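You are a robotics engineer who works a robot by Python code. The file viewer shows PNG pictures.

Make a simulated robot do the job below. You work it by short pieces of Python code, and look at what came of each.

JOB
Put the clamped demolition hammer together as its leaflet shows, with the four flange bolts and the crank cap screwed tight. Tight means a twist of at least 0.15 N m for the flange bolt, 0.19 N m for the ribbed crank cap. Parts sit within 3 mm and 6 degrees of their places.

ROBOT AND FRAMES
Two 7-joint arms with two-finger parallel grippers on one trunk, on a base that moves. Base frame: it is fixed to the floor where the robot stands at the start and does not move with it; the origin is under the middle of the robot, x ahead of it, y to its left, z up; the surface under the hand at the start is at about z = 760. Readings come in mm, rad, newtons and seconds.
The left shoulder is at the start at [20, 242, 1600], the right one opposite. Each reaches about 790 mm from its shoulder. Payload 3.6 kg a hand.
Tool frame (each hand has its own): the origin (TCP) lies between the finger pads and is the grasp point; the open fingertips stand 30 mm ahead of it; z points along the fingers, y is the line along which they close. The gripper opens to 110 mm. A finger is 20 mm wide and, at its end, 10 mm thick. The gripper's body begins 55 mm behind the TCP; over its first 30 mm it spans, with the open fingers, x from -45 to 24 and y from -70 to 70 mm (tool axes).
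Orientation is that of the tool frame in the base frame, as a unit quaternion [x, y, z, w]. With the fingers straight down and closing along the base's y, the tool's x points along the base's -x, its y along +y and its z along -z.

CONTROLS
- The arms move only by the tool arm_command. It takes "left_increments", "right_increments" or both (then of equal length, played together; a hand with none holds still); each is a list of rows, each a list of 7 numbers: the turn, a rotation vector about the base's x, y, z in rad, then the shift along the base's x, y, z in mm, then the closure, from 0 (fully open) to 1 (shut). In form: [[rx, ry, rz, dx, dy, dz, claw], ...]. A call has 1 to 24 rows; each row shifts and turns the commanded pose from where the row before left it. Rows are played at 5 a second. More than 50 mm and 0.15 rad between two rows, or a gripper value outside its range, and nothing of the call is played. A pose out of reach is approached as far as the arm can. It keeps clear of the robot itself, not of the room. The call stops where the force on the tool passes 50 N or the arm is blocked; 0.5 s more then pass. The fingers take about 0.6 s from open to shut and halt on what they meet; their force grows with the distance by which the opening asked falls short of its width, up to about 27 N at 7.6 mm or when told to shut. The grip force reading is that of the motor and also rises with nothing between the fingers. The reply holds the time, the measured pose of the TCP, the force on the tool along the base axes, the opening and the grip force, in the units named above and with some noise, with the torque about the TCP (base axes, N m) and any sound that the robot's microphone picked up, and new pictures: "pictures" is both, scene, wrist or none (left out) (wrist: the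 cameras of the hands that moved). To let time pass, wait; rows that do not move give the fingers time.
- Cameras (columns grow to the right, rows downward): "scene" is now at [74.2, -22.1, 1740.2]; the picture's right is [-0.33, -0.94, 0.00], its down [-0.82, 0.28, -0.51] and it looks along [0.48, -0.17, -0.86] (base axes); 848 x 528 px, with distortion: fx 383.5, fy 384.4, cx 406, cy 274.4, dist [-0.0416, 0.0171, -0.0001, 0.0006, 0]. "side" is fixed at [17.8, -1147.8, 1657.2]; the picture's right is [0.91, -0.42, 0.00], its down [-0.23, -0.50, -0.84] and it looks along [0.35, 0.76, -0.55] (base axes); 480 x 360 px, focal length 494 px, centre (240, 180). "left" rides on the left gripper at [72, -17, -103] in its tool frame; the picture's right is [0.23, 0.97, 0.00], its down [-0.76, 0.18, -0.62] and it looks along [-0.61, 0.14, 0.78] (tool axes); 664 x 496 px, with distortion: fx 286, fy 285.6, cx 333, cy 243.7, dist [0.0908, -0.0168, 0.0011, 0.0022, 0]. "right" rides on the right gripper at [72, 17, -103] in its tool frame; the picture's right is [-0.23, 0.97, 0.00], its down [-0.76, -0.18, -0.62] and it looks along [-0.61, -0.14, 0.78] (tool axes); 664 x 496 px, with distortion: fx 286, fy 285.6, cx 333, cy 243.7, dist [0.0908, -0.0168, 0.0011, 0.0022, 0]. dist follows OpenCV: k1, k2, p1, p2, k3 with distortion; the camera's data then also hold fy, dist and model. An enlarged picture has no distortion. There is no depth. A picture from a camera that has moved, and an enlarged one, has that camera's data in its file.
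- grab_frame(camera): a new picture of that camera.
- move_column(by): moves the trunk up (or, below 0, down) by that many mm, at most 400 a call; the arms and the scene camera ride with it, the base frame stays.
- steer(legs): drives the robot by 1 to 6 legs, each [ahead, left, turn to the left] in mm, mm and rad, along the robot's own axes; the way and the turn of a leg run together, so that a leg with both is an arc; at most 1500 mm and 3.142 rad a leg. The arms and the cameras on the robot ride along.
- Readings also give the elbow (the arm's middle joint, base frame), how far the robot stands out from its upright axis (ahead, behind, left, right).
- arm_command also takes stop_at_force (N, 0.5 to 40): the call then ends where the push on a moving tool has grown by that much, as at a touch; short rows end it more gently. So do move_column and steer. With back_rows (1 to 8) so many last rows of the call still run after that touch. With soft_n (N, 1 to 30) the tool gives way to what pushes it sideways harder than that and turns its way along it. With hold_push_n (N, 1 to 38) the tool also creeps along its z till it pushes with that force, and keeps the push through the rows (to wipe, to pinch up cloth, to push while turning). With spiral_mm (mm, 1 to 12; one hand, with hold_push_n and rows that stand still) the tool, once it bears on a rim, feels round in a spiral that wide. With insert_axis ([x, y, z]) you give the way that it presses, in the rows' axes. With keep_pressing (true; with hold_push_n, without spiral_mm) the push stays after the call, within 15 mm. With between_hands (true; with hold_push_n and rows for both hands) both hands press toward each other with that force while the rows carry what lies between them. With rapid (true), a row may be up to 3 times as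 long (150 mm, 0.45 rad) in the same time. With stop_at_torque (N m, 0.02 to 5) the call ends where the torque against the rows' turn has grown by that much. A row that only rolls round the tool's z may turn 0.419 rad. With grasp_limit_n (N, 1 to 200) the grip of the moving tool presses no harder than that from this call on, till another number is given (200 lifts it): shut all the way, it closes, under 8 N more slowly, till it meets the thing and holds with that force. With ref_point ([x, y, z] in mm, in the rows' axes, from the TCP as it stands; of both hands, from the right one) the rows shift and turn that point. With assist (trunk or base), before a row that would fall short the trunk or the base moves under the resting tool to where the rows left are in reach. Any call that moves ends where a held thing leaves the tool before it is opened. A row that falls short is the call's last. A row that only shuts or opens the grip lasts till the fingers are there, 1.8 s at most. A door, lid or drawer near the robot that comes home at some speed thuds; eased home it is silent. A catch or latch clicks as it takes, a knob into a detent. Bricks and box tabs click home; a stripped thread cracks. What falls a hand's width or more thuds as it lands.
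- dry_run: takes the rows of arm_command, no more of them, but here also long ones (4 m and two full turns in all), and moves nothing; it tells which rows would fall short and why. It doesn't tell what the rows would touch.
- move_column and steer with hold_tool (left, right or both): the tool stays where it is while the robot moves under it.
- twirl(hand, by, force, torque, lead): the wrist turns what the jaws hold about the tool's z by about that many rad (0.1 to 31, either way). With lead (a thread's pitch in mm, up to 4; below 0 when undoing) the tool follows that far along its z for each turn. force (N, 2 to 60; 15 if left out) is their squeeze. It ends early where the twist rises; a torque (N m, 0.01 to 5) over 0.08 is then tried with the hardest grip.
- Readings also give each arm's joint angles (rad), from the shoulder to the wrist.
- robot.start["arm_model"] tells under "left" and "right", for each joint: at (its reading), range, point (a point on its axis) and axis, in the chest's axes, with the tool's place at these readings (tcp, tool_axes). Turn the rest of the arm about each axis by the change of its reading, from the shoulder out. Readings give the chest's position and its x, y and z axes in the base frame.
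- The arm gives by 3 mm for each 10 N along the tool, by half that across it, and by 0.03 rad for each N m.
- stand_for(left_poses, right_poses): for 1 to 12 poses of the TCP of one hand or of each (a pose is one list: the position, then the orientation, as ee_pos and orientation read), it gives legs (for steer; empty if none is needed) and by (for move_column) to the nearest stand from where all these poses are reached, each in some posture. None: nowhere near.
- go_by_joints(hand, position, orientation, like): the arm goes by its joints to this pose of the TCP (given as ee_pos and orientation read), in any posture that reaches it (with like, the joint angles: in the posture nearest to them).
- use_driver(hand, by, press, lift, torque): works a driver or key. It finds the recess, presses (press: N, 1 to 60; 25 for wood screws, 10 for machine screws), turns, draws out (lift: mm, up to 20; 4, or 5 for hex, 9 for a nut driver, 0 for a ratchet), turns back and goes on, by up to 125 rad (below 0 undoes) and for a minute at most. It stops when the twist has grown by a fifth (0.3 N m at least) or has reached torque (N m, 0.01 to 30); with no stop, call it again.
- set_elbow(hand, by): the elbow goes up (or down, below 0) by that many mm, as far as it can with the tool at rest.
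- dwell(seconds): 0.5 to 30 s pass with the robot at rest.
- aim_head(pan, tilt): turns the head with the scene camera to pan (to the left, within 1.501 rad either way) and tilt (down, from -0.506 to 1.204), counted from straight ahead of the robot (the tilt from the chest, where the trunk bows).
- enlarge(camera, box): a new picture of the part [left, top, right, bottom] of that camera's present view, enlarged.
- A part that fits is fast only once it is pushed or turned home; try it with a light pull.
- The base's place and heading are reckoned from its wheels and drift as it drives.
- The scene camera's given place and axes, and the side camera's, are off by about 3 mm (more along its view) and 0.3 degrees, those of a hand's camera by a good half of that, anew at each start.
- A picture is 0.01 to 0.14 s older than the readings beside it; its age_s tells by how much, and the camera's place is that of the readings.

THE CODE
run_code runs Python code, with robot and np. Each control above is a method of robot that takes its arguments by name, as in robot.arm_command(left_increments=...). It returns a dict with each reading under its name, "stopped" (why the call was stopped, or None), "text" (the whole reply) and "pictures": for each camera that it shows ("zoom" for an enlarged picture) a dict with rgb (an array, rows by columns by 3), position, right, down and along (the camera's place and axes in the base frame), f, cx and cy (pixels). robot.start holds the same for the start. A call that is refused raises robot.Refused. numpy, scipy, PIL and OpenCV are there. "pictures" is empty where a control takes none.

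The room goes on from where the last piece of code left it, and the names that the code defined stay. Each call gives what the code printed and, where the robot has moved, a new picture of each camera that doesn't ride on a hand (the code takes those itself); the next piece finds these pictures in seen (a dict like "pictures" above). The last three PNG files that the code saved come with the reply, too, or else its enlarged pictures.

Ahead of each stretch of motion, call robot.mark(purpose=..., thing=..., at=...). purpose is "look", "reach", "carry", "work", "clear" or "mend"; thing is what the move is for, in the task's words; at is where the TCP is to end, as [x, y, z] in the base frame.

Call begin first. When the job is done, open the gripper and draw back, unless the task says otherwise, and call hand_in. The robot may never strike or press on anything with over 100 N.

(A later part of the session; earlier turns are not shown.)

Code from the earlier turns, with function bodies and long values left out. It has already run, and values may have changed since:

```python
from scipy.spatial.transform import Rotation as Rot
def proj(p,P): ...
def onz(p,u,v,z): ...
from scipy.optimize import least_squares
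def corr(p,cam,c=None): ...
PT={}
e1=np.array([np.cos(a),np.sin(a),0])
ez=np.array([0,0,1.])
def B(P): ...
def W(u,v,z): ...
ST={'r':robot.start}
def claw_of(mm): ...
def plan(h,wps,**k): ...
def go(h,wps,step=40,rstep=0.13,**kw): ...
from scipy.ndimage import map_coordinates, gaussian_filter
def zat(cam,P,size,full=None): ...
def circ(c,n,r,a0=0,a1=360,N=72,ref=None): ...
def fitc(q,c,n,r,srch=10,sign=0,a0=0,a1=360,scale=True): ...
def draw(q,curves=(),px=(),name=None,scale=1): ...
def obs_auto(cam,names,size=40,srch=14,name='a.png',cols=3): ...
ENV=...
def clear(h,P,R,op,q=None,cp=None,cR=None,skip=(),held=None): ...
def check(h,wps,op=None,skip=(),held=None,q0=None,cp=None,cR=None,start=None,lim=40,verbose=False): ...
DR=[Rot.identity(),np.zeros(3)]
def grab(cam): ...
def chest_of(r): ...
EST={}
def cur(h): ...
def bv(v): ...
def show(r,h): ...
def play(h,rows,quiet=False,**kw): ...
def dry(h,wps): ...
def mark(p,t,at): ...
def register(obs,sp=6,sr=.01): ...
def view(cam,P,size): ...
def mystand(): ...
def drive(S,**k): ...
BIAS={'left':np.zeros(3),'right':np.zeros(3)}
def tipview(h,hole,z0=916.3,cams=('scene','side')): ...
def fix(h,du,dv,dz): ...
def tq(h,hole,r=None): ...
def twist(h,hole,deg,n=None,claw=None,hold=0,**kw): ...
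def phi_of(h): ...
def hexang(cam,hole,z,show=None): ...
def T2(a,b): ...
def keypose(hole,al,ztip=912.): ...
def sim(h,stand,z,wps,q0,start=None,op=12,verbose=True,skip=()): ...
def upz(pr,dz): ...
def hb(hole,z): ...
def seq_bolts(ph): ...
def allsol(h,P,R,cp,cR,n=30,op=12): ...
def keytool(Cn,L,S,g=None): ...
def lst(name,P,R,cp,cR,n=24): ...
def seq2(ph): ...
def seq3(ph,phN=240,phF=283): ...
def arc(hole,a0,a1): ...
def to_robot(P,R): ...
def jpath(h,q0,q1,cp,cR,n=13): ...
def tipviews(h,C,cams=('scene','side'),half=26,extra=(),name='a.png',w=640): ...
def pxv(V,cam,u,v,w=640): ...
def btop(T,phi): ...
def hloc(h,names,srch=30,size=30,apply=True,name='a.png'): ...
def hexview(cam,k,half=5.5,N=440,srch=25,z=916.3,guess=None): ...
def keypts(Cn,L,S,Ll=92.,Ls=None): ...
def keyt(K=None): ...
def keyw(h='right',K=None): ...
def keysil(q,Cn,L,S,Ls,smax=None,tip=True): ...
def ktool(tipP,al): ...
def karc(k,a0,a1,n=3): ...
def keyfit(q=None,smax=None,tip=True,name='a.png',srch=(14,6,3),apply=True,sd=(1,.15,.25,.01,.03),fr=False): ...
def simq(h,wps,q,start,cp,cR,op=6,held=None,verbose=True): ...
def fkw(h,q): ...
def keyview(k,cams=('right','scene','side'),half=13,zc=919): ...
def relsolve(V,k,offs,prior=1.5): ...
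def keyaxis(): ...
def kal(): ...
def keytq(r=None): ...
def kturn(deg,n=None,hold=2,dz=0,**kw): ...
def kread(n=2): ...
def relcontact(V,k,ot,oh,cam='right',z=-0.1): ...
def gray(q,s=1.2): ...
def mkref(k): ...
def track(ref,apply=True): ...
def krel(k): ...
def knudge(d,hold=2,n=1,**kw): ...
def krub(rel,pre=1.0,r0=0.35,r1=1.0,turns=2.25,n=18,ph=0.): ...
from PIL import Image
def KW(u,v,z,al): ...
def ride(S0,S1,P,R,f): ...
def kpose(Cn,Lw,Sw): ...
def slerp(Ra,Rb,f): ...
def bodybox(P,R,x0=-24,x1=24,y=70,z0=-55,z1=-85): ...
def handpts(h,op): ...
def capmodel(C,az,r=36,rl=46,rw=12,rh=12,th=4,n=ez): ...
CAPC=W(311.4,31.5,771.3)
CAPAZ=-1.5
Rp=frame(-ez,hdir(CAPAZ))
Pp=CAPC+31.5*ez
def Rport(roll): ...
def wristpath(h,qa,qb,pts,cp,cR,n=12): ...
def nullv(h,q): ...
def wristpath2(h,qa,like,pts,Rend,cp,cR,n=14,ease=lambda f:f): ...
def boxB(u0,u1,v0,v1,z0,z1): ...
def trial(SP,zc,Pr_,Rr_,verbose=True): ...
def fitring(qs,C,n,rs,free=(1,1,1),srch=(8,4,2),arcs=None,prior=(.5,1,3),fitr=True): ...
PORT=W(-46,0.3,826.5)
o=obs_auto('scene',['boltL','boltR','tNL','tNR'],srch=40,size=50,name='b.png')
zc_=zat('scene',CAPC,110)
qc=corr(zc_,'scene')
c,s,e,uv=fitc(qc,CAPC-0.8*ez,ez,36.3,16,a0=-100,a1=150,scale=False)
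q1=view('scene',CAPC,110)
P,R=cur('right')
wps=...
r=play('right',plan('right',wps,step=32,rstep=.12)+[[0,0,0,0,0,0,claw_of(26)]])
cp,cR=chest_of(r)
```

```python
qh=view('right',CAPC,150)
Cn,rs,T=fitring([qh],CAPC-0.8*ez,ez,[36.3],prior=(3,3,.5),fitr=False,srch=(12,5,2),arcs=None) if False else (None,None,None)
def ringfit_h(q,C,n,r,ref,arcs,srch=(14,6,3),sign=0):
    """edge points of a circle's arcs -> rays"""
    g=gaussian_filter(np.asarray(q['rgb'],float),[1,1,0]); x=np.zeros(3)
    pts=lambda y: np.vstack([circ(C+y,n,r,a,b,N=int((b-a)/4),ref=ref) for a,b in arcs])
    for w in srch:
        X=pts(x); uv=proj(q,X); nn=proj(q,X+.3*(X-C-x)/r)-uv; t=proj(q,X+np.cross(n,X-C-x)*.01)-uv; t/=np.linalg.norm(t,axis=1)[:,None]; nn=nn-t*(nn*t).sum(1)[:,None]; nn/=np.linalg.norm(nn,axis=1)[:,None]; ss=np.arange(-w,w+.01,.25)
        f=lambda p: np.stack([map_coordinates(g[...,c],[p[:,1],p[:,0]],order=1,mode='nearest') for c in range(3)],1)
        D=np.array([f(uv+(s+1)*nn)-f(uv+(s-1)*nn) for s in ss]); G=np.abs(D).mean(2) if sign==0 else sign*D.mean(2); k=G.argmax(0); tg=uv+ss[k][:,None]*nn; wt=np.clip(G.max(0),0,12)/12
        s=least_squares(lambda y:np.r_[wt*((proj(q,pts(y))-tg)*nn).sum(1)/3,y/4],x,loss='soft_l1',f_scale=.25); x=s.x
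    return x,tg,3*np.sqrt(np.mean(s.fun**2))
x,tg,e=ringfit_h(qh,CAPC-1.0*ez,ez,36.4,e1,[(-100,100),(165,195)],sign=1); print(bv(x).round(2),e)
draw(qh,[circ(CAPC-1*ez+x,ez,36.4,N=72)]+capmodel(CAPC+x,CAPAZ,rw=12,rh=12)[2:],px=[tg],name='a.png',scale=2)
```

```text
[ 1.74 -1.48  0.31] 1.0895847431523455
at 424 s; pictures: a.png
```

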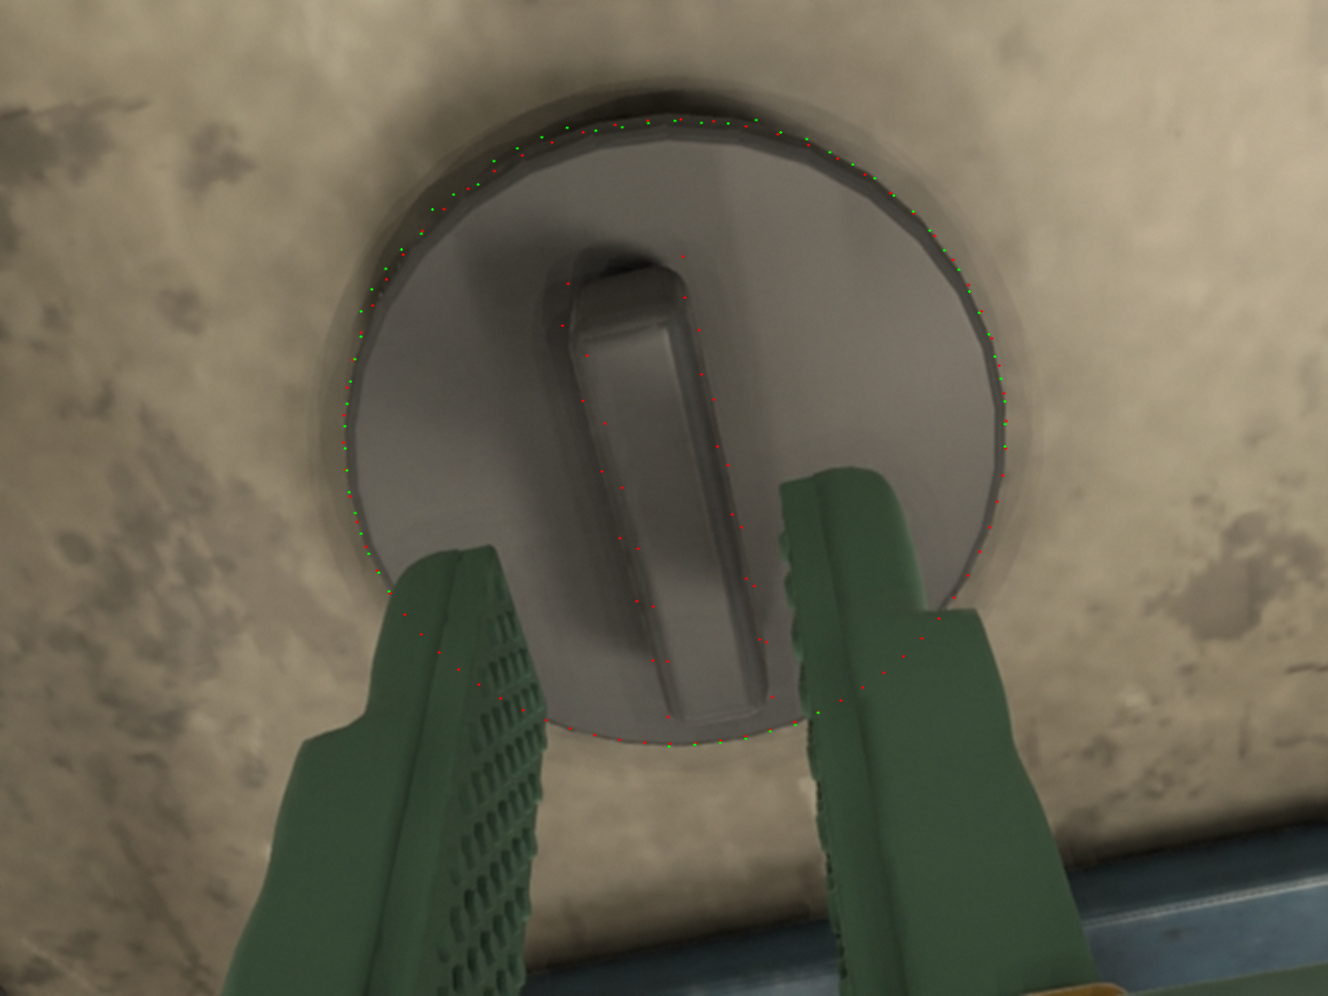

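```python
fix('right',-1.35,1.4,-0.1)
c=claw_of(22)
r=go('right',[(CAPC+36*ez,Rp,c,3)],step=12)
r=go('right',[(CAPC+30.3*ez,Rp,c,4)],stop_at_force=2.5)
V=tipviews('right',CAPC+8*ez,cams=('right','scene','side'),half=44,extra=capmodel(CAPC,CAPAZ,rw=12,rh=12)[::2])
```

```text
BIAS [-1.337  0.778  0.587]
right t 425.2 B [311.6  31.4 807.5] z [ 0. -0. -1.] x [ 1.    -0.026  0.   ] Fb [ 0.4 -0.5  0.1] Tb [0.   0.   0.02] open 22.4 grip 0.0 q [ 0.99  0.63 -0.96  0.84  1.53 -1.58 -1.97] el [  91. -114. 1081.] 
right t 426.6 B [311.6  31.5 801.8] z [ 0.001 -0.    -1.   ] x [ 1.    -0.025  0.001] Fb [-0.   0.3 -0.5] Tb [ 0.04 -0.    0.03] open 22.4 grip 0.1 q [ 0.99  0.62 -0.96  0.81  1.52 -1.57 -1.98] el [  87. -111. 1079.]
at 427 s; pictures: scene, side, a.png
```

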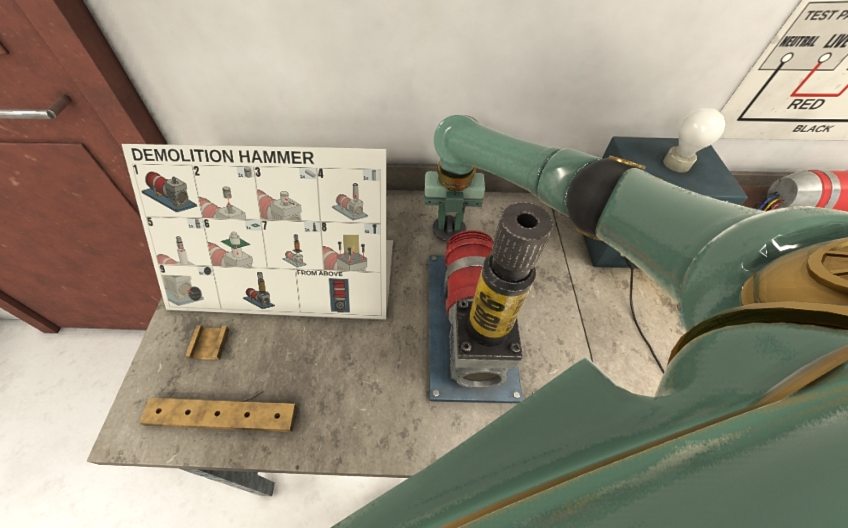

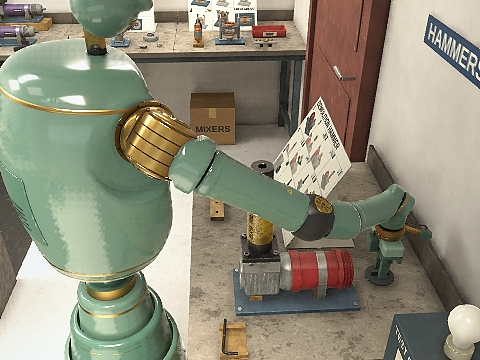

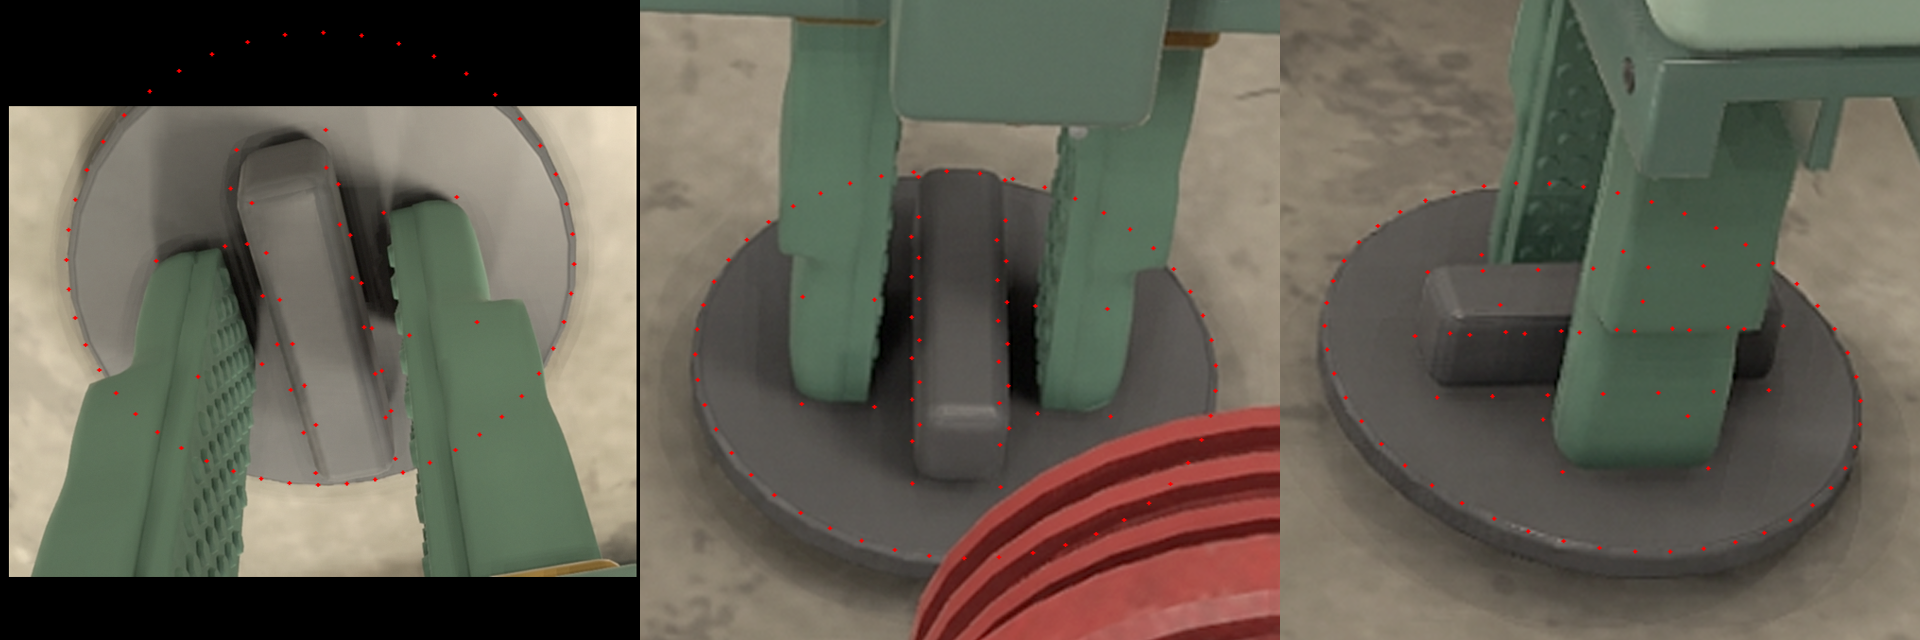

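```python
r=play('right',[[0,0,0,0,0,0,claw_of(13)],[0,0,0,0,0,0,1.],[0,0,0,0,0,0,1.]],grasp_limit_n=200)
P0,R0=cur('right'); cp,cR=chest_of(r); q0=np.array(r['right_joint angles']); S0=mystand()
heldc=np.vstack([circ([0,0,31],[0,0,1],36.5,N=24,ref=[1,0,0]),circ([0,0,35],[0,0,1],36.5,N=24,ref=[1,0,0]),circ([0,0,42.5],[0,0,1],30,N=24,ref=[1,0,0])])
ENV.pop('cap',None)
def capP(gap): return PORT-(42.5+gap)*e1     # TCP for a gap between the cap's thread end and the port's face
RID2=(W(250,-125,895),Rot.from_rotvec(-.5*ez)*Rp)
def trial(SS,roll0=-90,verbose=True):
    o,q1=simq('right',[('lift',P0+30*ez+3*e1,R0),('side',W(305,-55,875),Rot.from_rotvec(-.25*ez)*Rp),('ride',*RID2)],q0,(P0,R0),cp,cR,op=12,held=heldc,verbose=False)
    worst=(1e9,)
    for f in np.linspace(0,1,9):
        P_,R_,pf=ride(S0,SS,*RID2,f); D=R_*RID2[1].inv(); c_=(P_+D.apply(cp-RID2[0]),D.as_matrix()@cR); worst=min(worst,clear('right',P_,R_,12,q1,*c_,held=heldc)[0])
    print(SS,'ride',worst,B(P_).round(),q1.round(2))
    Re=Rport(roll0)
    ww=[('a',W(-60,-150,890),slerp(R_,Re,.35)),('b',W(-135,-80,855),slerp(R_,Re,.75)),('c',capP(35),Re),('in',capP(-8),Re)]+[('r%d'%a,capP(-8),Rport(a)) for a in (0,100)]
    o,q2=simq('right',ww,q1,(P_,R_),*c_,op=12,held=heldc)
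for SS in [(-500,170,20),(-530,150,25),(-480,200,25)]: trial(SS)
```

```text
right t 427.5 B [311.8  31.6 802.1] z [ 0.002 -0.    -1.   ] x [ 1.    -0.025  0.002] Fb [-0.4  0.2  2. ] Tb [ 0.05 -0.08 -0.01] open 10.9 grip 27.1 q [ 0.99  0.62 -0.96  0.81  1.52 -1.56 -1.99] el [  87. -111. 1079.] 
(-500, 170, 20) ride (43.24029228721746, 'held', 'motor') [  59. -156.  895.] [ 0.72  1.29 -0.88  1.57  1.81 -1.59 -1.34]
a         e 0.000 torso  220 mg 0.22 st 0.09 [ 0.49  1.41 -1.12  2.29  1.03 -1.91 -0.97] (17, 'wrist', 'barrel')
b         e 0.000 torso   70 mg 0.16 st 0.09 [ 0.3   1.   -1.57  2.15  0.35 -2.7  -0.96] (31, 'body', 'barrel')
c         e 0.000 torso   65 mg 0.12 st 0.06 [ 0.59  0.77 -2.03  1.82  0.15 -2.74 -1.26] (15, 'body', 'table')
in        e 0.000 torso  128 mg 0.16 st 0.05 [ 0.74  0.77 -2.11  1.79  0.18 -2.62 -1.29] (10, 'body', 'table')
r0        e 0.000 torso  142 mg 0.27 st 0.07 [ 0.51  0.83 -1.79  1.79 -0.23 -2.31 -0.06] (5, 'body', 'table')
r100      e 0.000 torso  140 mg 0.57 st 0.08 [ 0.25  0.84 -1.44  1.79 -0.55 -2.03  1.45] (5, 'body', 'table')
(-530, 150, 25) ride (43.24029228721746, 'held', 'motor') [  56. -126.  895.] [ 0.72  1.29 -0.88  1.57  1.81 -1.59 -1.34]
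a         e 0.000 torso  236 mg 0.25 st 0.09 [ 0.48  1.46 -1.11  2.26  1.03 -1.84 -1.01] (7, 'wrist', 'barrel')
b         e 0.000 torso   83 mg 0.15 st 0.10 [ 0.28  1.02 -1.5   2.15  0.43 -2.71 -0.95] (33, 'body', 'barrel')
c         e 0.000 torso   78 mg 0.11 st 0.07 [ 0.58  0.79 -1.96  1.81  0.21 -2.74 -1.24] (15, 'body', 'table')
in        e 0.000 torso  136 mg 0.16 st 0.05 [ 0.73  0.8  -2.05  1.77  0.23 -2.61 -1.27] (10, 'body', 'table')
r0        e 0.000 torso  153 mg 0.27 st 0.07 [ 0.49  0.85 -1.72  1.77 -0.17 -2.31 -0.04] (5, 'body', 'table')
r100      e 0.000 torso  150 mg 0.56 st 0.08 [ 0.23  0.85 -1.37  1.77 -0.49 -2.04  1.46] (5, 'body', 'table')
(-480, 200, 25) ride (-1.2442817639866988, 'held', 'motor') [106. -76. 895.] [ 0.72  1.29 -0.88  1.57  1.81 -1.59 -1.34]
a         e 0.000 torso  215 mg 0.14 st 0.12 [ 0.34  1.66 -1.2   2.37  0.81 -1.62 -0.92] (-23, 'wrist', 'barrel')
b         e 0.000 torso   75 mg 0.10 st 0.12 [ 0.07  1.11 -1.48  2.18  0.35 -2.76 -0.79] (33, 'body', 'barrel')
c         e 0.000 torso   70 mg 0.06 st 0.07 [ 0.34  0.88 -1.85  1.84  0.08 -2.8  -1.17] (15, 'body', 'table')
in        e 0.000 torso  133 mg 0.10 st 0.06 [ 0.51  0.91 -1.95  1.82  0.1  -2.68 -1.21] (10, 'body', 'table')
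r0        e 0.000 torso  148 mg 0.20 st 0.07 [ 0.27  0.94 -1.63  1.82 -0.28 -2.37  0.04] (5, 'body', 'table')
r100      e 0.000 torso  143 mg 0.50 st 0.08 [ 0.01  0.92 -1.29  1.82 -0.58 -2.11  1.56] (5, 'body', 'table')
at 428 s; pictures: scene, side
```

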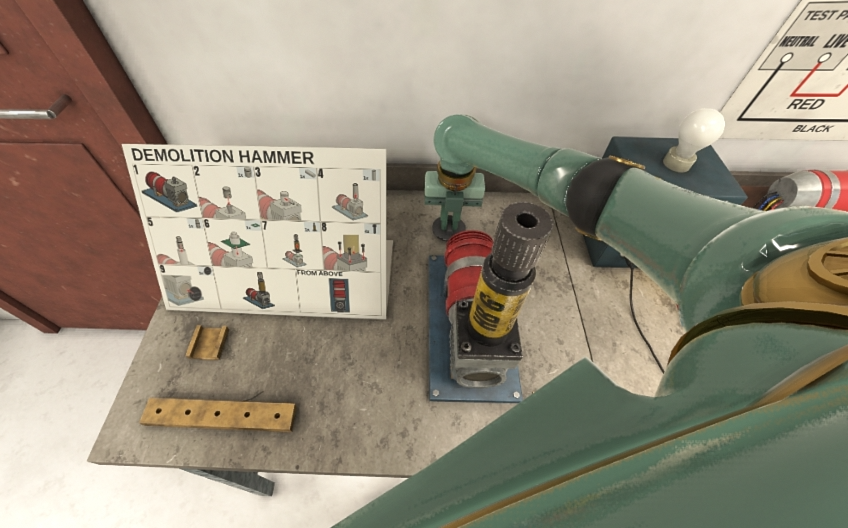

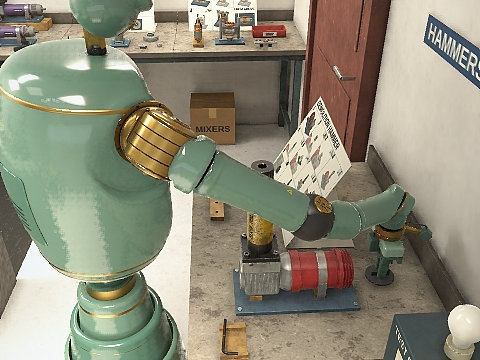

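```python
def trial(SS,roll0=-90,verbose=True):
    o,q1=simq('right',[('lift',P0+30*ez+3*e1,R0),('side',W(305,-55,875),Rot.from_rotvec(-.25*ez)*Rp),('ride',*RID2)],q0,(P0,R0),cp,cR,op=12,held=heldc,verbose=False)
    worst=(1e9,)
    for f in np.linspace(0,1,9):
        P_,R_,pf=ride(S0,SS,*RID2,f); D=R_*RID2[1].inv(); c_=(P_+D.apply(cp-RID2[0]),D.as_matrix()@cR); worst=min(worst,clear('right',P_,R_,12,q1,*c_,held=heldc)[0])
    print(SS,'ride',worst,B(P_).round(),q1.round(2))
    Re=Rport(roll0); b=B(P_)
    ww=[('a',W(min(b[0]-45,-105),b[1]*.75,880),slerp(R_,Re,.4)),('b',W(-135,-45,850),slerp(R_,Re,.8)),('c',capP(30),Re),('in',capP(-8),Re)]+[('r%d'%a,capP(-8),Rport(a)) for a in (0,100)]
    o,q2=simq('right',ww,q1,(P_,R_),*c_,op=12,held=heldc)
for SS in [(-600,150,20),(-620,170,12),(-660,130,22),(-580,200,10)]: trial(SS)
```

```text
(-600, 150, 20) ride (43.24029228721746, 'held', 'motor') [ -41. -176.  895.] [ 0.72  1.29 -0.88  1.57  1.81 -1.59 -1.34]
a         e 0.000 torso  225 mg 0.40 st 0.07 [ 0.62  1.2  -1.15  2.11  1.01 -2.05 -1.08] (43, 'body', 'barrel')
b         e 0.000 torso  139 mg 0.39 st 0.07 [ 0.62  0.89 -1.66  1.95  0.28 -2.4  -1.31] (52, 'body', 'table')
c         e 0.000 torso  141 mg 0.47 st 0.06 [ 0.81  0.75 -2.03  1.69  0.01 -2.29 -1.52] (12, 'body', 'table')
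in        e 0.000 torso  186 mg 0.50 st 0.06 [ 0.9   0.74 -2.07  1.62  0.01 -2.17 -1.54] (10, 'body', 'table')
r0        e 0.000 torso  184 mg 0.52 st 0.08 [ 0.66  0.8  -1.71  1.62 -0.3  -1.95 -0.23] (5, 'body', 'table')
r100      e 0.000 torso  175 mg 0.87 st 0.08 [ 0.41  0.79 -1.35  1.62 -0.57 -1.73  1.31] (5, 'body', 'table')
(-620, 170, 12) ride (33.763006610102906, 'cam', 'panel') [-112. -231.  895.] [ 0.72  1.29 -0.88  1.57  1.81 -1.59 -1.34]
a         e 0.000 torso  225 mg 0.41 st 0.08 [ 0.61  1.19 -1.14  2.1   0.92 -1.98 -1.14] (111, 'body', 'barrel')
b         e 0.000 torso  173 mg 0.41 st 0.07 [ 0.73  0.81 -1.67  1.84  0.13 -2.16 -1.5 ] (50, 'body', 'table')
c         e 0.000 torso  174 mg 0.54 st 0.06 [ 0.89  0.69 -2.03  1.59 -0.17 -2.01 -1.69] (12, 'body', 'table')
in        e 0.000 torso  181 mg 0.52 st 0.06 [ 0.96  0.66 -2.05  1.5  -0.17 -1.9  -1.7 ] (10, 'body', 'table')
r0        e 0.000 torso  178 mg 0.54 st 0.08 [ 0.73  0.71 -1.7   1.5  -0.45 -1.7  -0.35] (5, 'body', 'table')
r100      e 0.000 torso  168 mg 0.89 st 0.08 [ 0.5   0.7  -1.34  1.5  -0.7  -1.48  1.21] (5, 'body', 'table')
(-660, 130, 22) ride (43.24029228721746, 'held', 'motor') [ -90. -177.  895.] [ 0.72  1.29 -0.88  1.57  1.81 -1.59 -1.34]
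a         e 0.000 torso  223 mg 0.47 st 0.07 [ 0.66  1.17 -1.14  2.04  1.03 -2.03 -1.13] (68, 'body', 'barrel')
b         e 0.000 torso  194 mg 0.47 st 0.07 [ 0.72  0.87 -1.63  1.83  0.26 -2.22 -1.43] (52, 'body', 'table')
c         e 0.000 torso  186 mg 0.60 st 0.06 [ 0.87  0.74 -1.97  1.57 -0.04 -2.09 -1.62] (12, 'body', 'table')
in        e 0.000 torso  186 mg 0.56 st 0.06 [ 0.94  0.72 -2.01  1.48 -0.04 -1.97 -1.64] (10, 'body', 'table')
r0        e 0.000 torso  182 mg 0.58 st 0.08 [ 0.71  0.76 -1.64  1.48 -0.33 -1.78 -0.29] (5, 'body', 'table')
r100      e 0.000 torso  172 mg 0.94 st 0.08 [ 0.47  0.74 -1.27  1.48 -0.59 -1.57  1.26] (5, 'body', 'table')
(-580, 200, 10) ride (35.19273298990099, 'cam', 'panel') [ -86. -218.  895.] [ 0.72  1.29 -0.88  1.57  1.81 -1.59 -1.34]
a         e 0.000 torso  227 mg 0.40 st 0.08 [ 0.59  1.22 -1.14  2.11  0.89 -1.94 -1.15] (85, 'body', 'barrel')
b         e 0.000 torso  147 mg 0.39 st 0.08 [ 0.65  0.87 -1.67  1.92  0.05 -2.18 -1.48] (50, 'body', 'table')
c         e 0.000 torso  149 mg 0.55 st 0.06 [ 0.82  0.76 -2.02  1.67 -0.25 -2.05 -1.69] (12, 'body', 'table')
in        e 0.000 torso  186 mg 0.53 st 0.05 [ 0.9   0.73 -2.03  1.59 -0.24 -1.94 -1.7 ] (10, 'body', 'table')
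r0        e 0.000 torso  183 mg 0.55 st 0.08 [ 0.67  0.78 -1.7   1.59 -0.51 -1.73 -0.33] (5, 'body', 'table')
r100      e 0.000 torso  174 mg 0.89 st 0.08 [ 0.44  0.77 -1.36  1.59 -0.74 -1.53  1.25] (5, 'body', 'table')
at 428 s; pictures: none, as the robot has not moved
```

```python
qs=corr(grab('side'),'side')
ring=[circ(W(-610,175,0),ez,300,N=48),np.array([W(u,v,0) for u in(-1000,-1100) for v in range(0,1500,100)])]
im=draw(qs,ring,scale=2); Image.fromarray(im).save('a.png')
z=robot.enlarge(camera='side',box=[0,190,200,340]); Image.fromarray(z['pictures']['zoom']['rgb']).resize((960,720)).save('b.png')
Image.fromarray(robot.start['pictures']['side']['rgb']).resize((960,720)).save('c.png')
print(ST['r']['stands out'],robot.start['stands out'])
```

```text
[626.0, 294.0, 400.0, 487.0] [416.0, 281.0, 299.0, 383.0]
at 428 s; pictures: a.png, b.png, c.png
```

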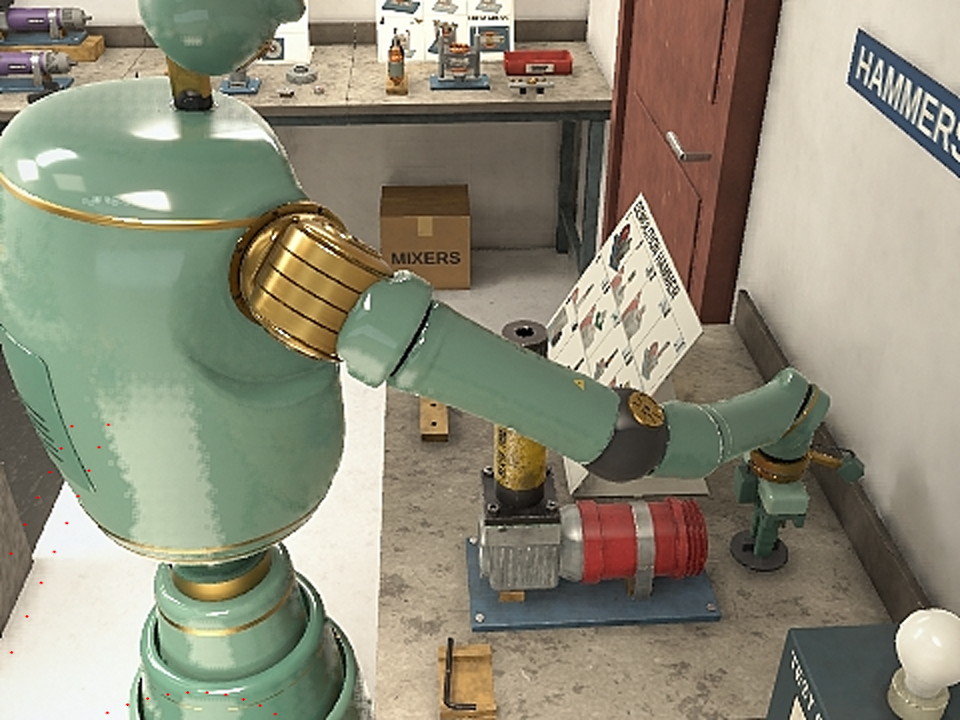

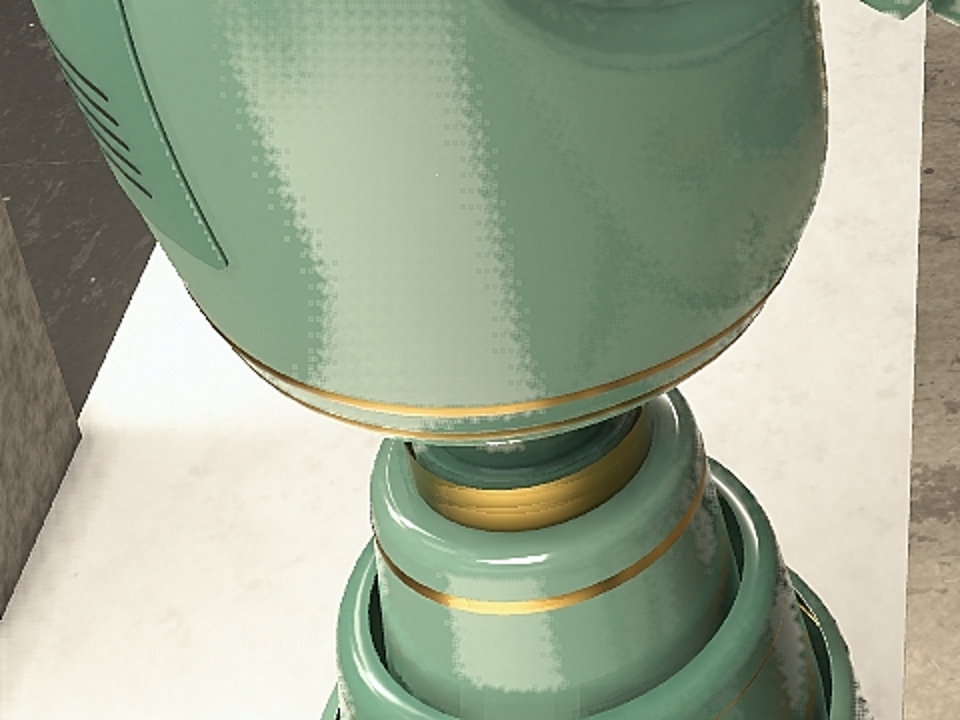

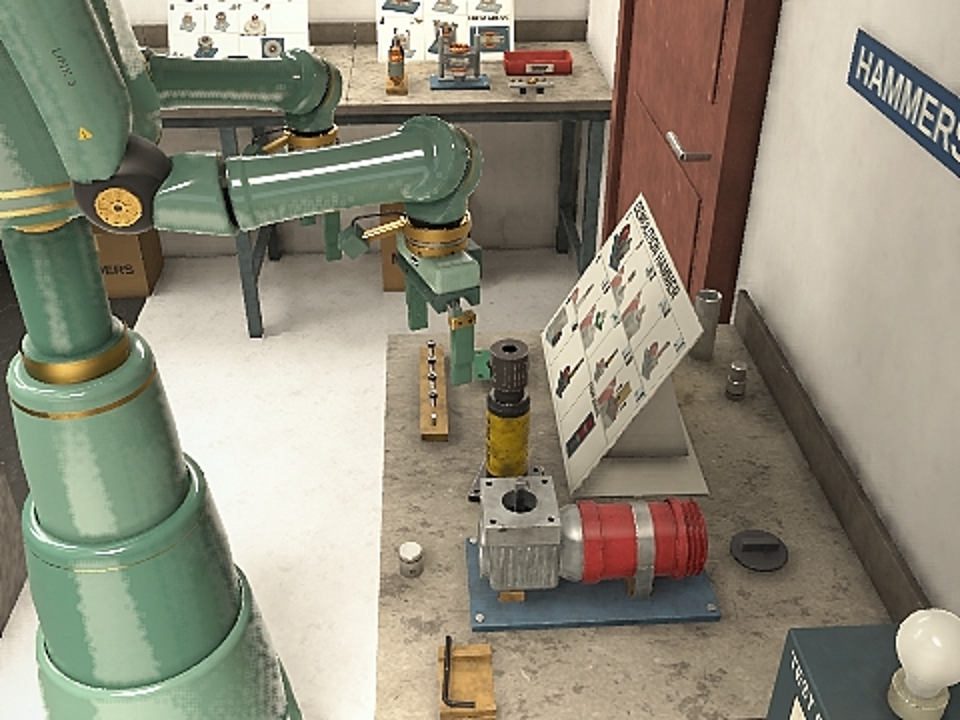

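```python
print(B(onz(qs,16.7,280.6,0)),B(onz(qs,0,319,0)))
SS=(-578,190,12)
elL=DR[0].apply(ST['r']['left_elbow'])+DR[1]; print('left elbow then',B(ride(S0,SS,elL,R0,1)[0]))
RID2=(W(258,-105,903),Rot.from_rotvec(-.25*ez)*Rp)
trial(SS)
wps=[(P0+22*ez+1*e1,R0,1.,2),(W(311,5,862),Rot.from_rotvec(-.06*ez)*Rp,1.),(W(302,-55,892),Rot.from_rotvec(-.16*ez)*Rp,1.),(*RID2,1.)]
check('right',wps,op=12,held=heldc,lim=45)
```

```text
[-1036.4   867.9     0. ] [-1034.9   638.2    -0. ]
left elbow then [-858.   451.6 1100.8]
(-578, 190, 12) ride (27.477232282877637, 'held', 'motor') [ -55. -195.  903.] [ 0.78  1.23 -0.88  1.55  1.81 -1.67 -1.54]
a         e 0.000 torso  226 mg 0.42 st 0.08 [ 0.61  1.2  -1.12  2.1   0.88 -1.87 -1.37] (59, 'body', 'barrel')
b         e 0.000 torso  140 mg 0.39 st 0.08 [ 0.58  0.91 -1.6   1.96  0.   -2.14 -1.57] (53, 'body', 'table')
c         e 0.000 torso  142 mg 0.60 st 0.06 [ 0.73  0.78 -1.9   1.69 -0.31 -2.03 -1.74] (12, 'body', 'table')
in        e 0.000 torso  185 mg 0.65 st 0.05 [ 0.81  0.76 -1.92  1.61 -0.3  -1.93 -1.75] (10, 'body', 'table')
r0        e 0.000 torso  181 mg 0.67 st 0.08 [ 0.58  0.79 -1.59  1.61 -0.55 -1.73 -0.37] (5, 'body', 'table')
r100      e 0.000 torso  171 mg 0.90 st 0.08 [ 0.35  0.77 -1.26  1.61 -0.77 -1.52  1.21] (5, 'body', 'table')
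ik err 0.001 q [ 0.78  1.23 -0.88  1.55  1.81 -1.67 -1.54]
   ('held', 'table') (10.2, [312.0, 32.0, 812.0])
   ('held', 'motor') (14.4, [282.0, -78.0, 897.0])
   ('fing', 'table') (22.7, [312.0, 32.0, 812.0])
   ('body', 'motor') (23.8, [312.0, 12.0, 852.0])
   ('held', 'plate') (30.0, [312.0, 32.0, 812.0])
   ('fing', 'motor') (32.7, [270.0, -91.0, 900.0])
   ('cam', 'wall') (34.1, [313.0, 32.0, 822.0])
   ('upper', 'barrel') (37.6, [312.0, 32.0, 812.0])
at 428 s; pictures: none, as the robot has not moved
```

```python
RID2=(W(260,-108,920),Rot.from_rotvec(-.25*ez)*Rp)
wps=[(P0+22*ez+1*e1,R0,1.,2),(W(311,5,868),Rot.from_rotvec(-.06*ez)*Rp,1.),(W(303,-55,905),Rot.from_rotvec(-.16*ez)*Rp,1.),(*RID2,1.)]
mark('carry','ribbed crank cap',RID2[0])
r=go('right',wps,step=32)
P,R=cur('right'); Cc=P+R.apply([0,0,31])
def capw(h='right',K=None):
    P,R=cur(h); K=K or CAPK; return P+R.apply(K['C']),R.apply(K['n']),R.apply(K['a'])
CAPK=dict(C=np.array([0,0,30.8]),n=np.array([0,0,1.]),a=np.array([1.,0,0]))
def capdots():
    C,n,a=capw(); return [circ(C+.8*n,n,36.4,N=36),circ(C+3.6*n,n,36.4,N=24),circ(C+11.5*n,n,29.5,N=24)]
V=tipviews('right',Cc,cams=('right','scene','side'),half=52,extra=capdots())
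```

```text
right t 429.9 B [ 259.2 -108.1  920.5] z [-0.     0.001 -1.   ] x [ 0.962 -0.272 -0.   ] Fb [ 0.1  0.5 -1.4] Tb [ 0.02 -0.    0.  ] open 10.9 grip 26.6 q [ 0.79  1.26 -0.86  1.57  1.85 -1.71 -1.53] el [  56. -289. 1160.]
at 430 s; pictures: scene, side, a.png
```

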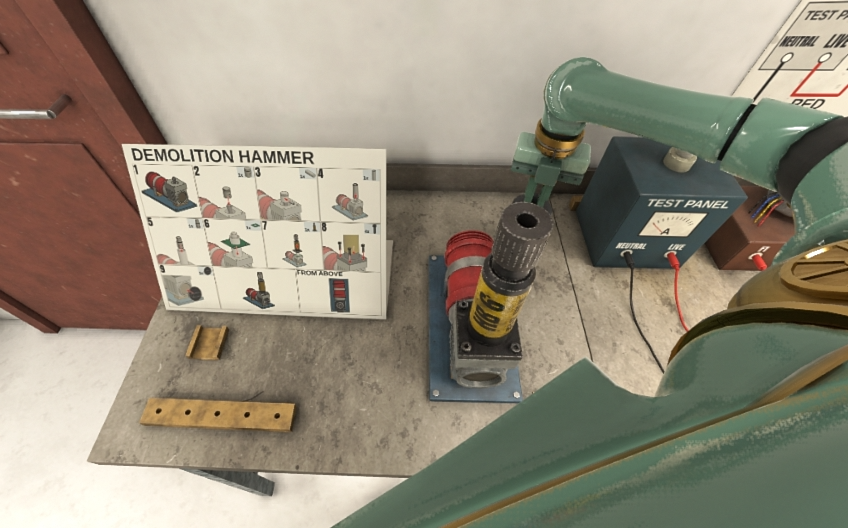

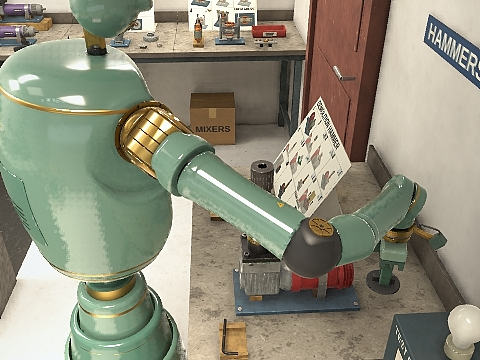

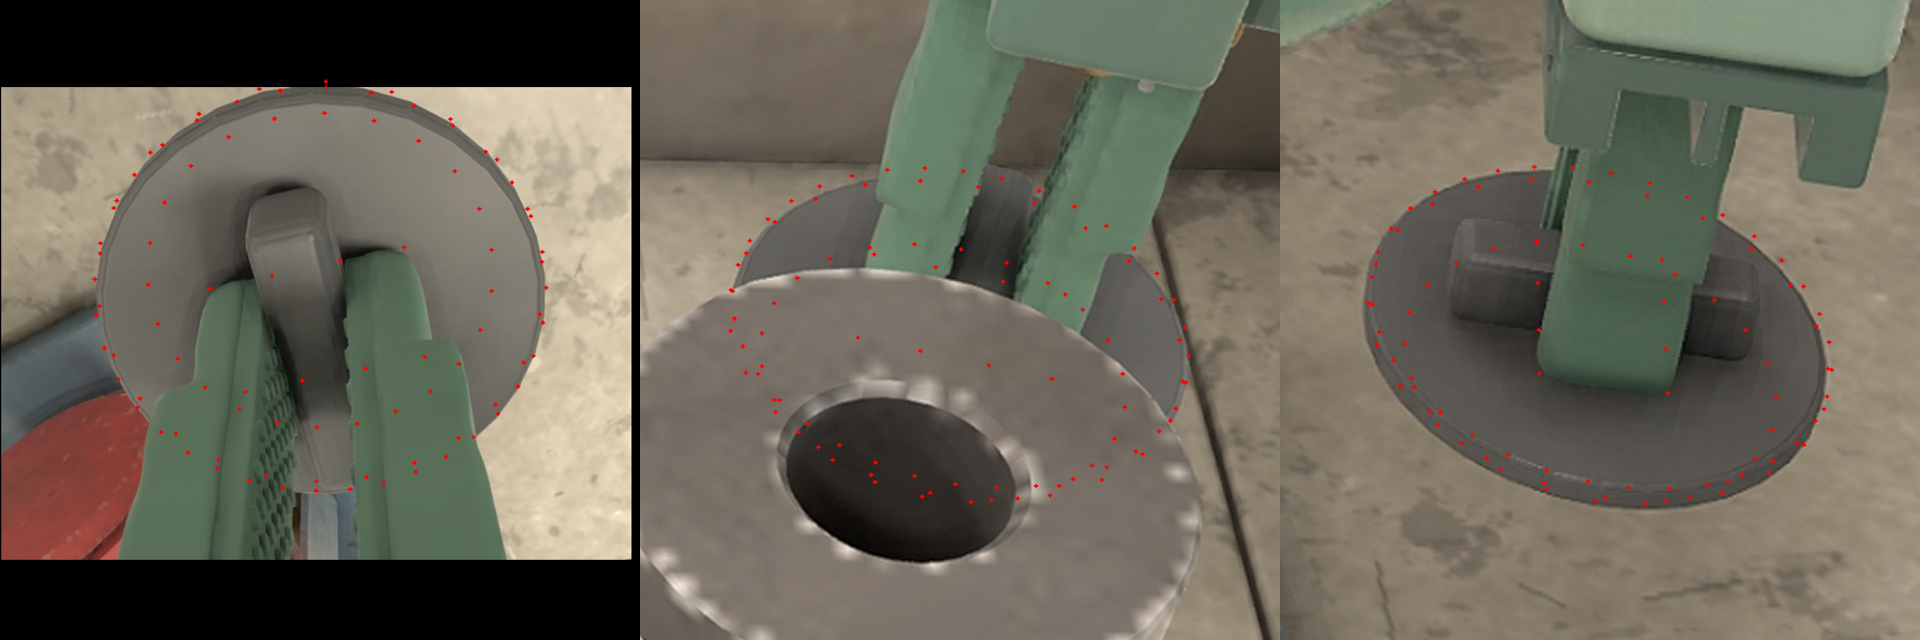

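```python
S0=mystand(); Pr_,Rr_=cur('right'); cp,cR=chest_of(ST['r']); q1=np.array(ST['r']['right_joint angles']); worst=(1e9,); emin=1e9
for f in np.linspace(0,1,21):
    P_,R_,pf=ride(S0,SS,Pr_,Rr_,f); D=R_*Rr_.inv(); c_=(P_+D.apply(cp-Pr_),D.as_matrix()@cR)
    worst=min(worst,clear('right',P_,R_,12,q1,*c_,held=heldc)[0]); emin=min(emin,B(ride(S0,SS,elL,R_,f)[0])[0])
print(worst,emin,B(P_))
if worst[0]>30 and emin>-880:
    mark('carry','ribbed crank cap',P_)
    r=drive(SS); show(r,'right')
    o=obs_auto('scene',['boltL','boltR','tNL','tNR','tFL'],srch=30,size=50,name='b.png')
```

```text
(39.135089506798295, 'held', 'motor') -858.0 [ -54.9 -198.5  920.5]
stand [-587.8  192.9   12.1] None []
right t 432.4 B [ -63.1 -198.8  920.5] z [ 0.002  0.003 -1.   ] x [ 0.798 -0.603 -0.001] Fb [ 0.3 -0.4 -0.2] Tb [-0.01 -0.    0.  ] open 10.9 grip 26.9 q [ 0.8   1.26 -0.86  1.56  1.85 -1.71 -1.53] el [-319. -296. 1160.] 
scene boltL off [-2.6  3.1] r 4.99 rms 0.62 px/mm 3.3
scene boltR off [-3.   2.5] r 5.03 rms 0.58 px/mm 3.2
scene tNL off [-3.2  4.9] r 3.18 rms 0.53 px/mm 3.8
scene tNR off [-3.6  4.1] r 3.18 rms 0.75 px/mm 3.7
scene tFL off [-3.2  4.4] r 3.17 rms 0.56 px/mm 3.6
at 432 s; pictures: scene, side, b.png
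```

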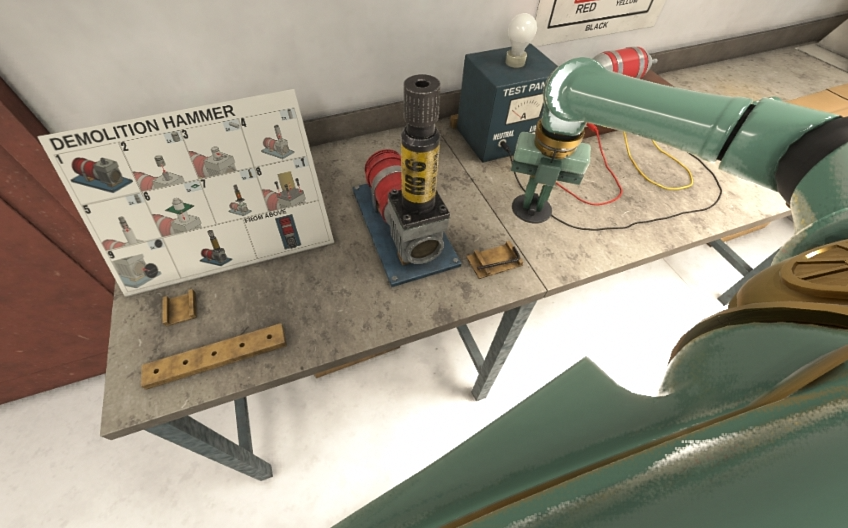

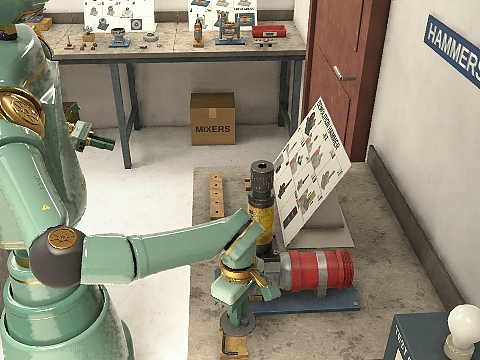

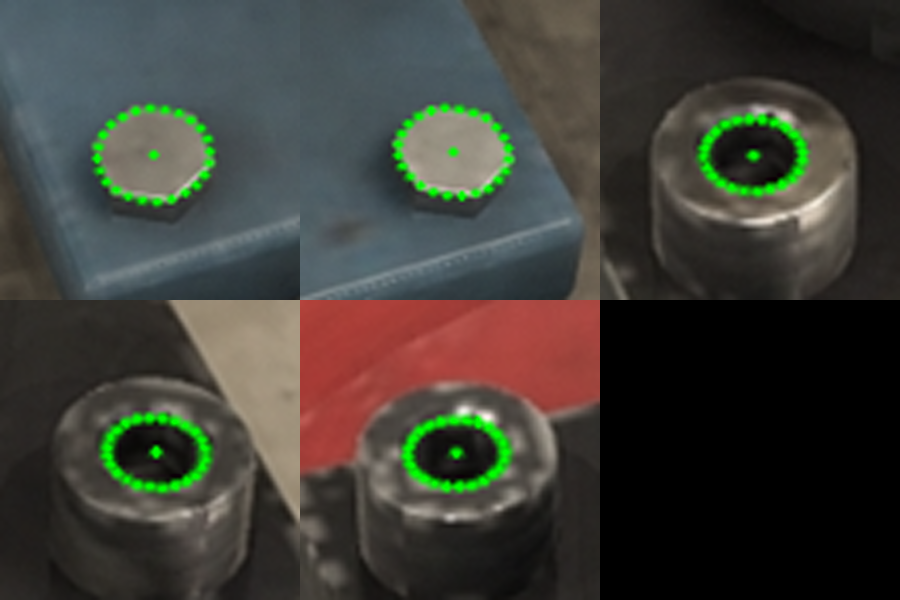

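```python
register([(a,b,PT[n],u,v) for a,b,n,u,v,_ in o])
for h in BIAS: BIAS[h]=np.zeros(3)
EST.clear(); print(mystand())
q1=view('scene',PORT,120); Cn,rs,T=fitring([q1],PORT,e1,[30,37],prior=(.1,1,3))
draw(q1,[circ(Cn,e1,r_,N=48) for r_ in rs],name='a.png',scale=1.5)
for a in range(-150,151,15):
    c=clear('right',capP(-8),Rport(a),58); print(a,[(round(d,1),k,n) for d,k,n in c if k in('cam','body') and n in('table','plate','key')][:3])
```

```text
drift [ 0.769 -0.317] -0.11165152276972164 jit [ 0.  -0.   0.7] res [-0.   0.5  0.1  0.5 -0.  -0.5  0.2 -0.2 -0.2 -0.2]
(np.float64(-587.0), np.float64(192.9), np.float64(12.029519424858272))
centre [-46.    0.4 826.2] r [30.13 37.08] rms 0.48
-150 [(1.5, 'cam', 'table'), (16.8, 'body', 'table'), (56.5, 'body', 'key')]
-135 [(9.0, 'body', 'table'), (10.1, 'cam', 'table'), (53.3, 'body', 'key')]
-120 [(5.1, 'body', 'table'), (25.7, 'cam', 'table'), (54.9, 'body', 'key')]
-105 [(5.5, 'body', 'table'), (44.9, 'cam', 'table'), (62.0, 'body', 'key')]
-90 [(10.0, 'body', 'table'), (59.6, 'body', 'key'), (65.1, 'cam', 'table')]
-75 [(5.5, 'body', 'table'), (63.0, 'body', 'key'), (73.5, 'body', 'plate')]
-60 [(5.1, 'body', 'table'), (64.8, 'body', 'key'), (73.5, 'body', 'plate')]
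-45 [(9.0, 'body', 'table'), (61.1, 'body', 'key'), (73.5, 'body', 'plate')]
-30 [(14.7, 'body', 'table'), (59.8, 'body', 'key'), (73.5, 'body', 'plate')]
-15 [(16.1, 'body', 'table'), (59.5, 'body', 'key'), (73.5, 'body', 'plate')]
0 [(21.0, 'body', 'table'), (53.4, 'body', 'key'), (73.8, 'body', 'plate')]
15 [(16.1, 'body', 'table'), (54.7, 'body', 'key'), (73.5, 'body', 'plate')]
30 [(14.7, 'body', 'table'), (56.5, 'body', 'key'), (73.5, 'body', 'plate')]
45 [(9.0, 'body', 'table'), (53.3, 'body', 'key'), (73.5, 'body', 'plate')]
60 [(5.1, 'body', 'table'), (54.9, 'body', 'key'), (70.1, 'cam', 'table')]
75 [(5.5, 'body', 'table'), (49.8, 'cam', 'table'), (63.2, 'body', 'key')]
90 [(10.0, 'body', 'table'), (30.2, 'cam', 'table'), (72.2, 'cam', 'key')]
105 [(5.5, 'body', 'table'), (13.4, 'cam', 'table'), (69.5, 'cam', 'key')]
120 [(2.8, 'cam', 'table'), (5.1, 'body', 'table'), (72.4, 'cam', 'key')]
135 [(0.5, 'cam', 'table'), (9.0, 'body', 'table'), (73.5, 'body', 'plate')]
150 [(0.5, 'cam', 'table'), (16.8, 'body', 'table'), (70.8, 'body', 'key')]
at 432 s; pictures: a.png
```

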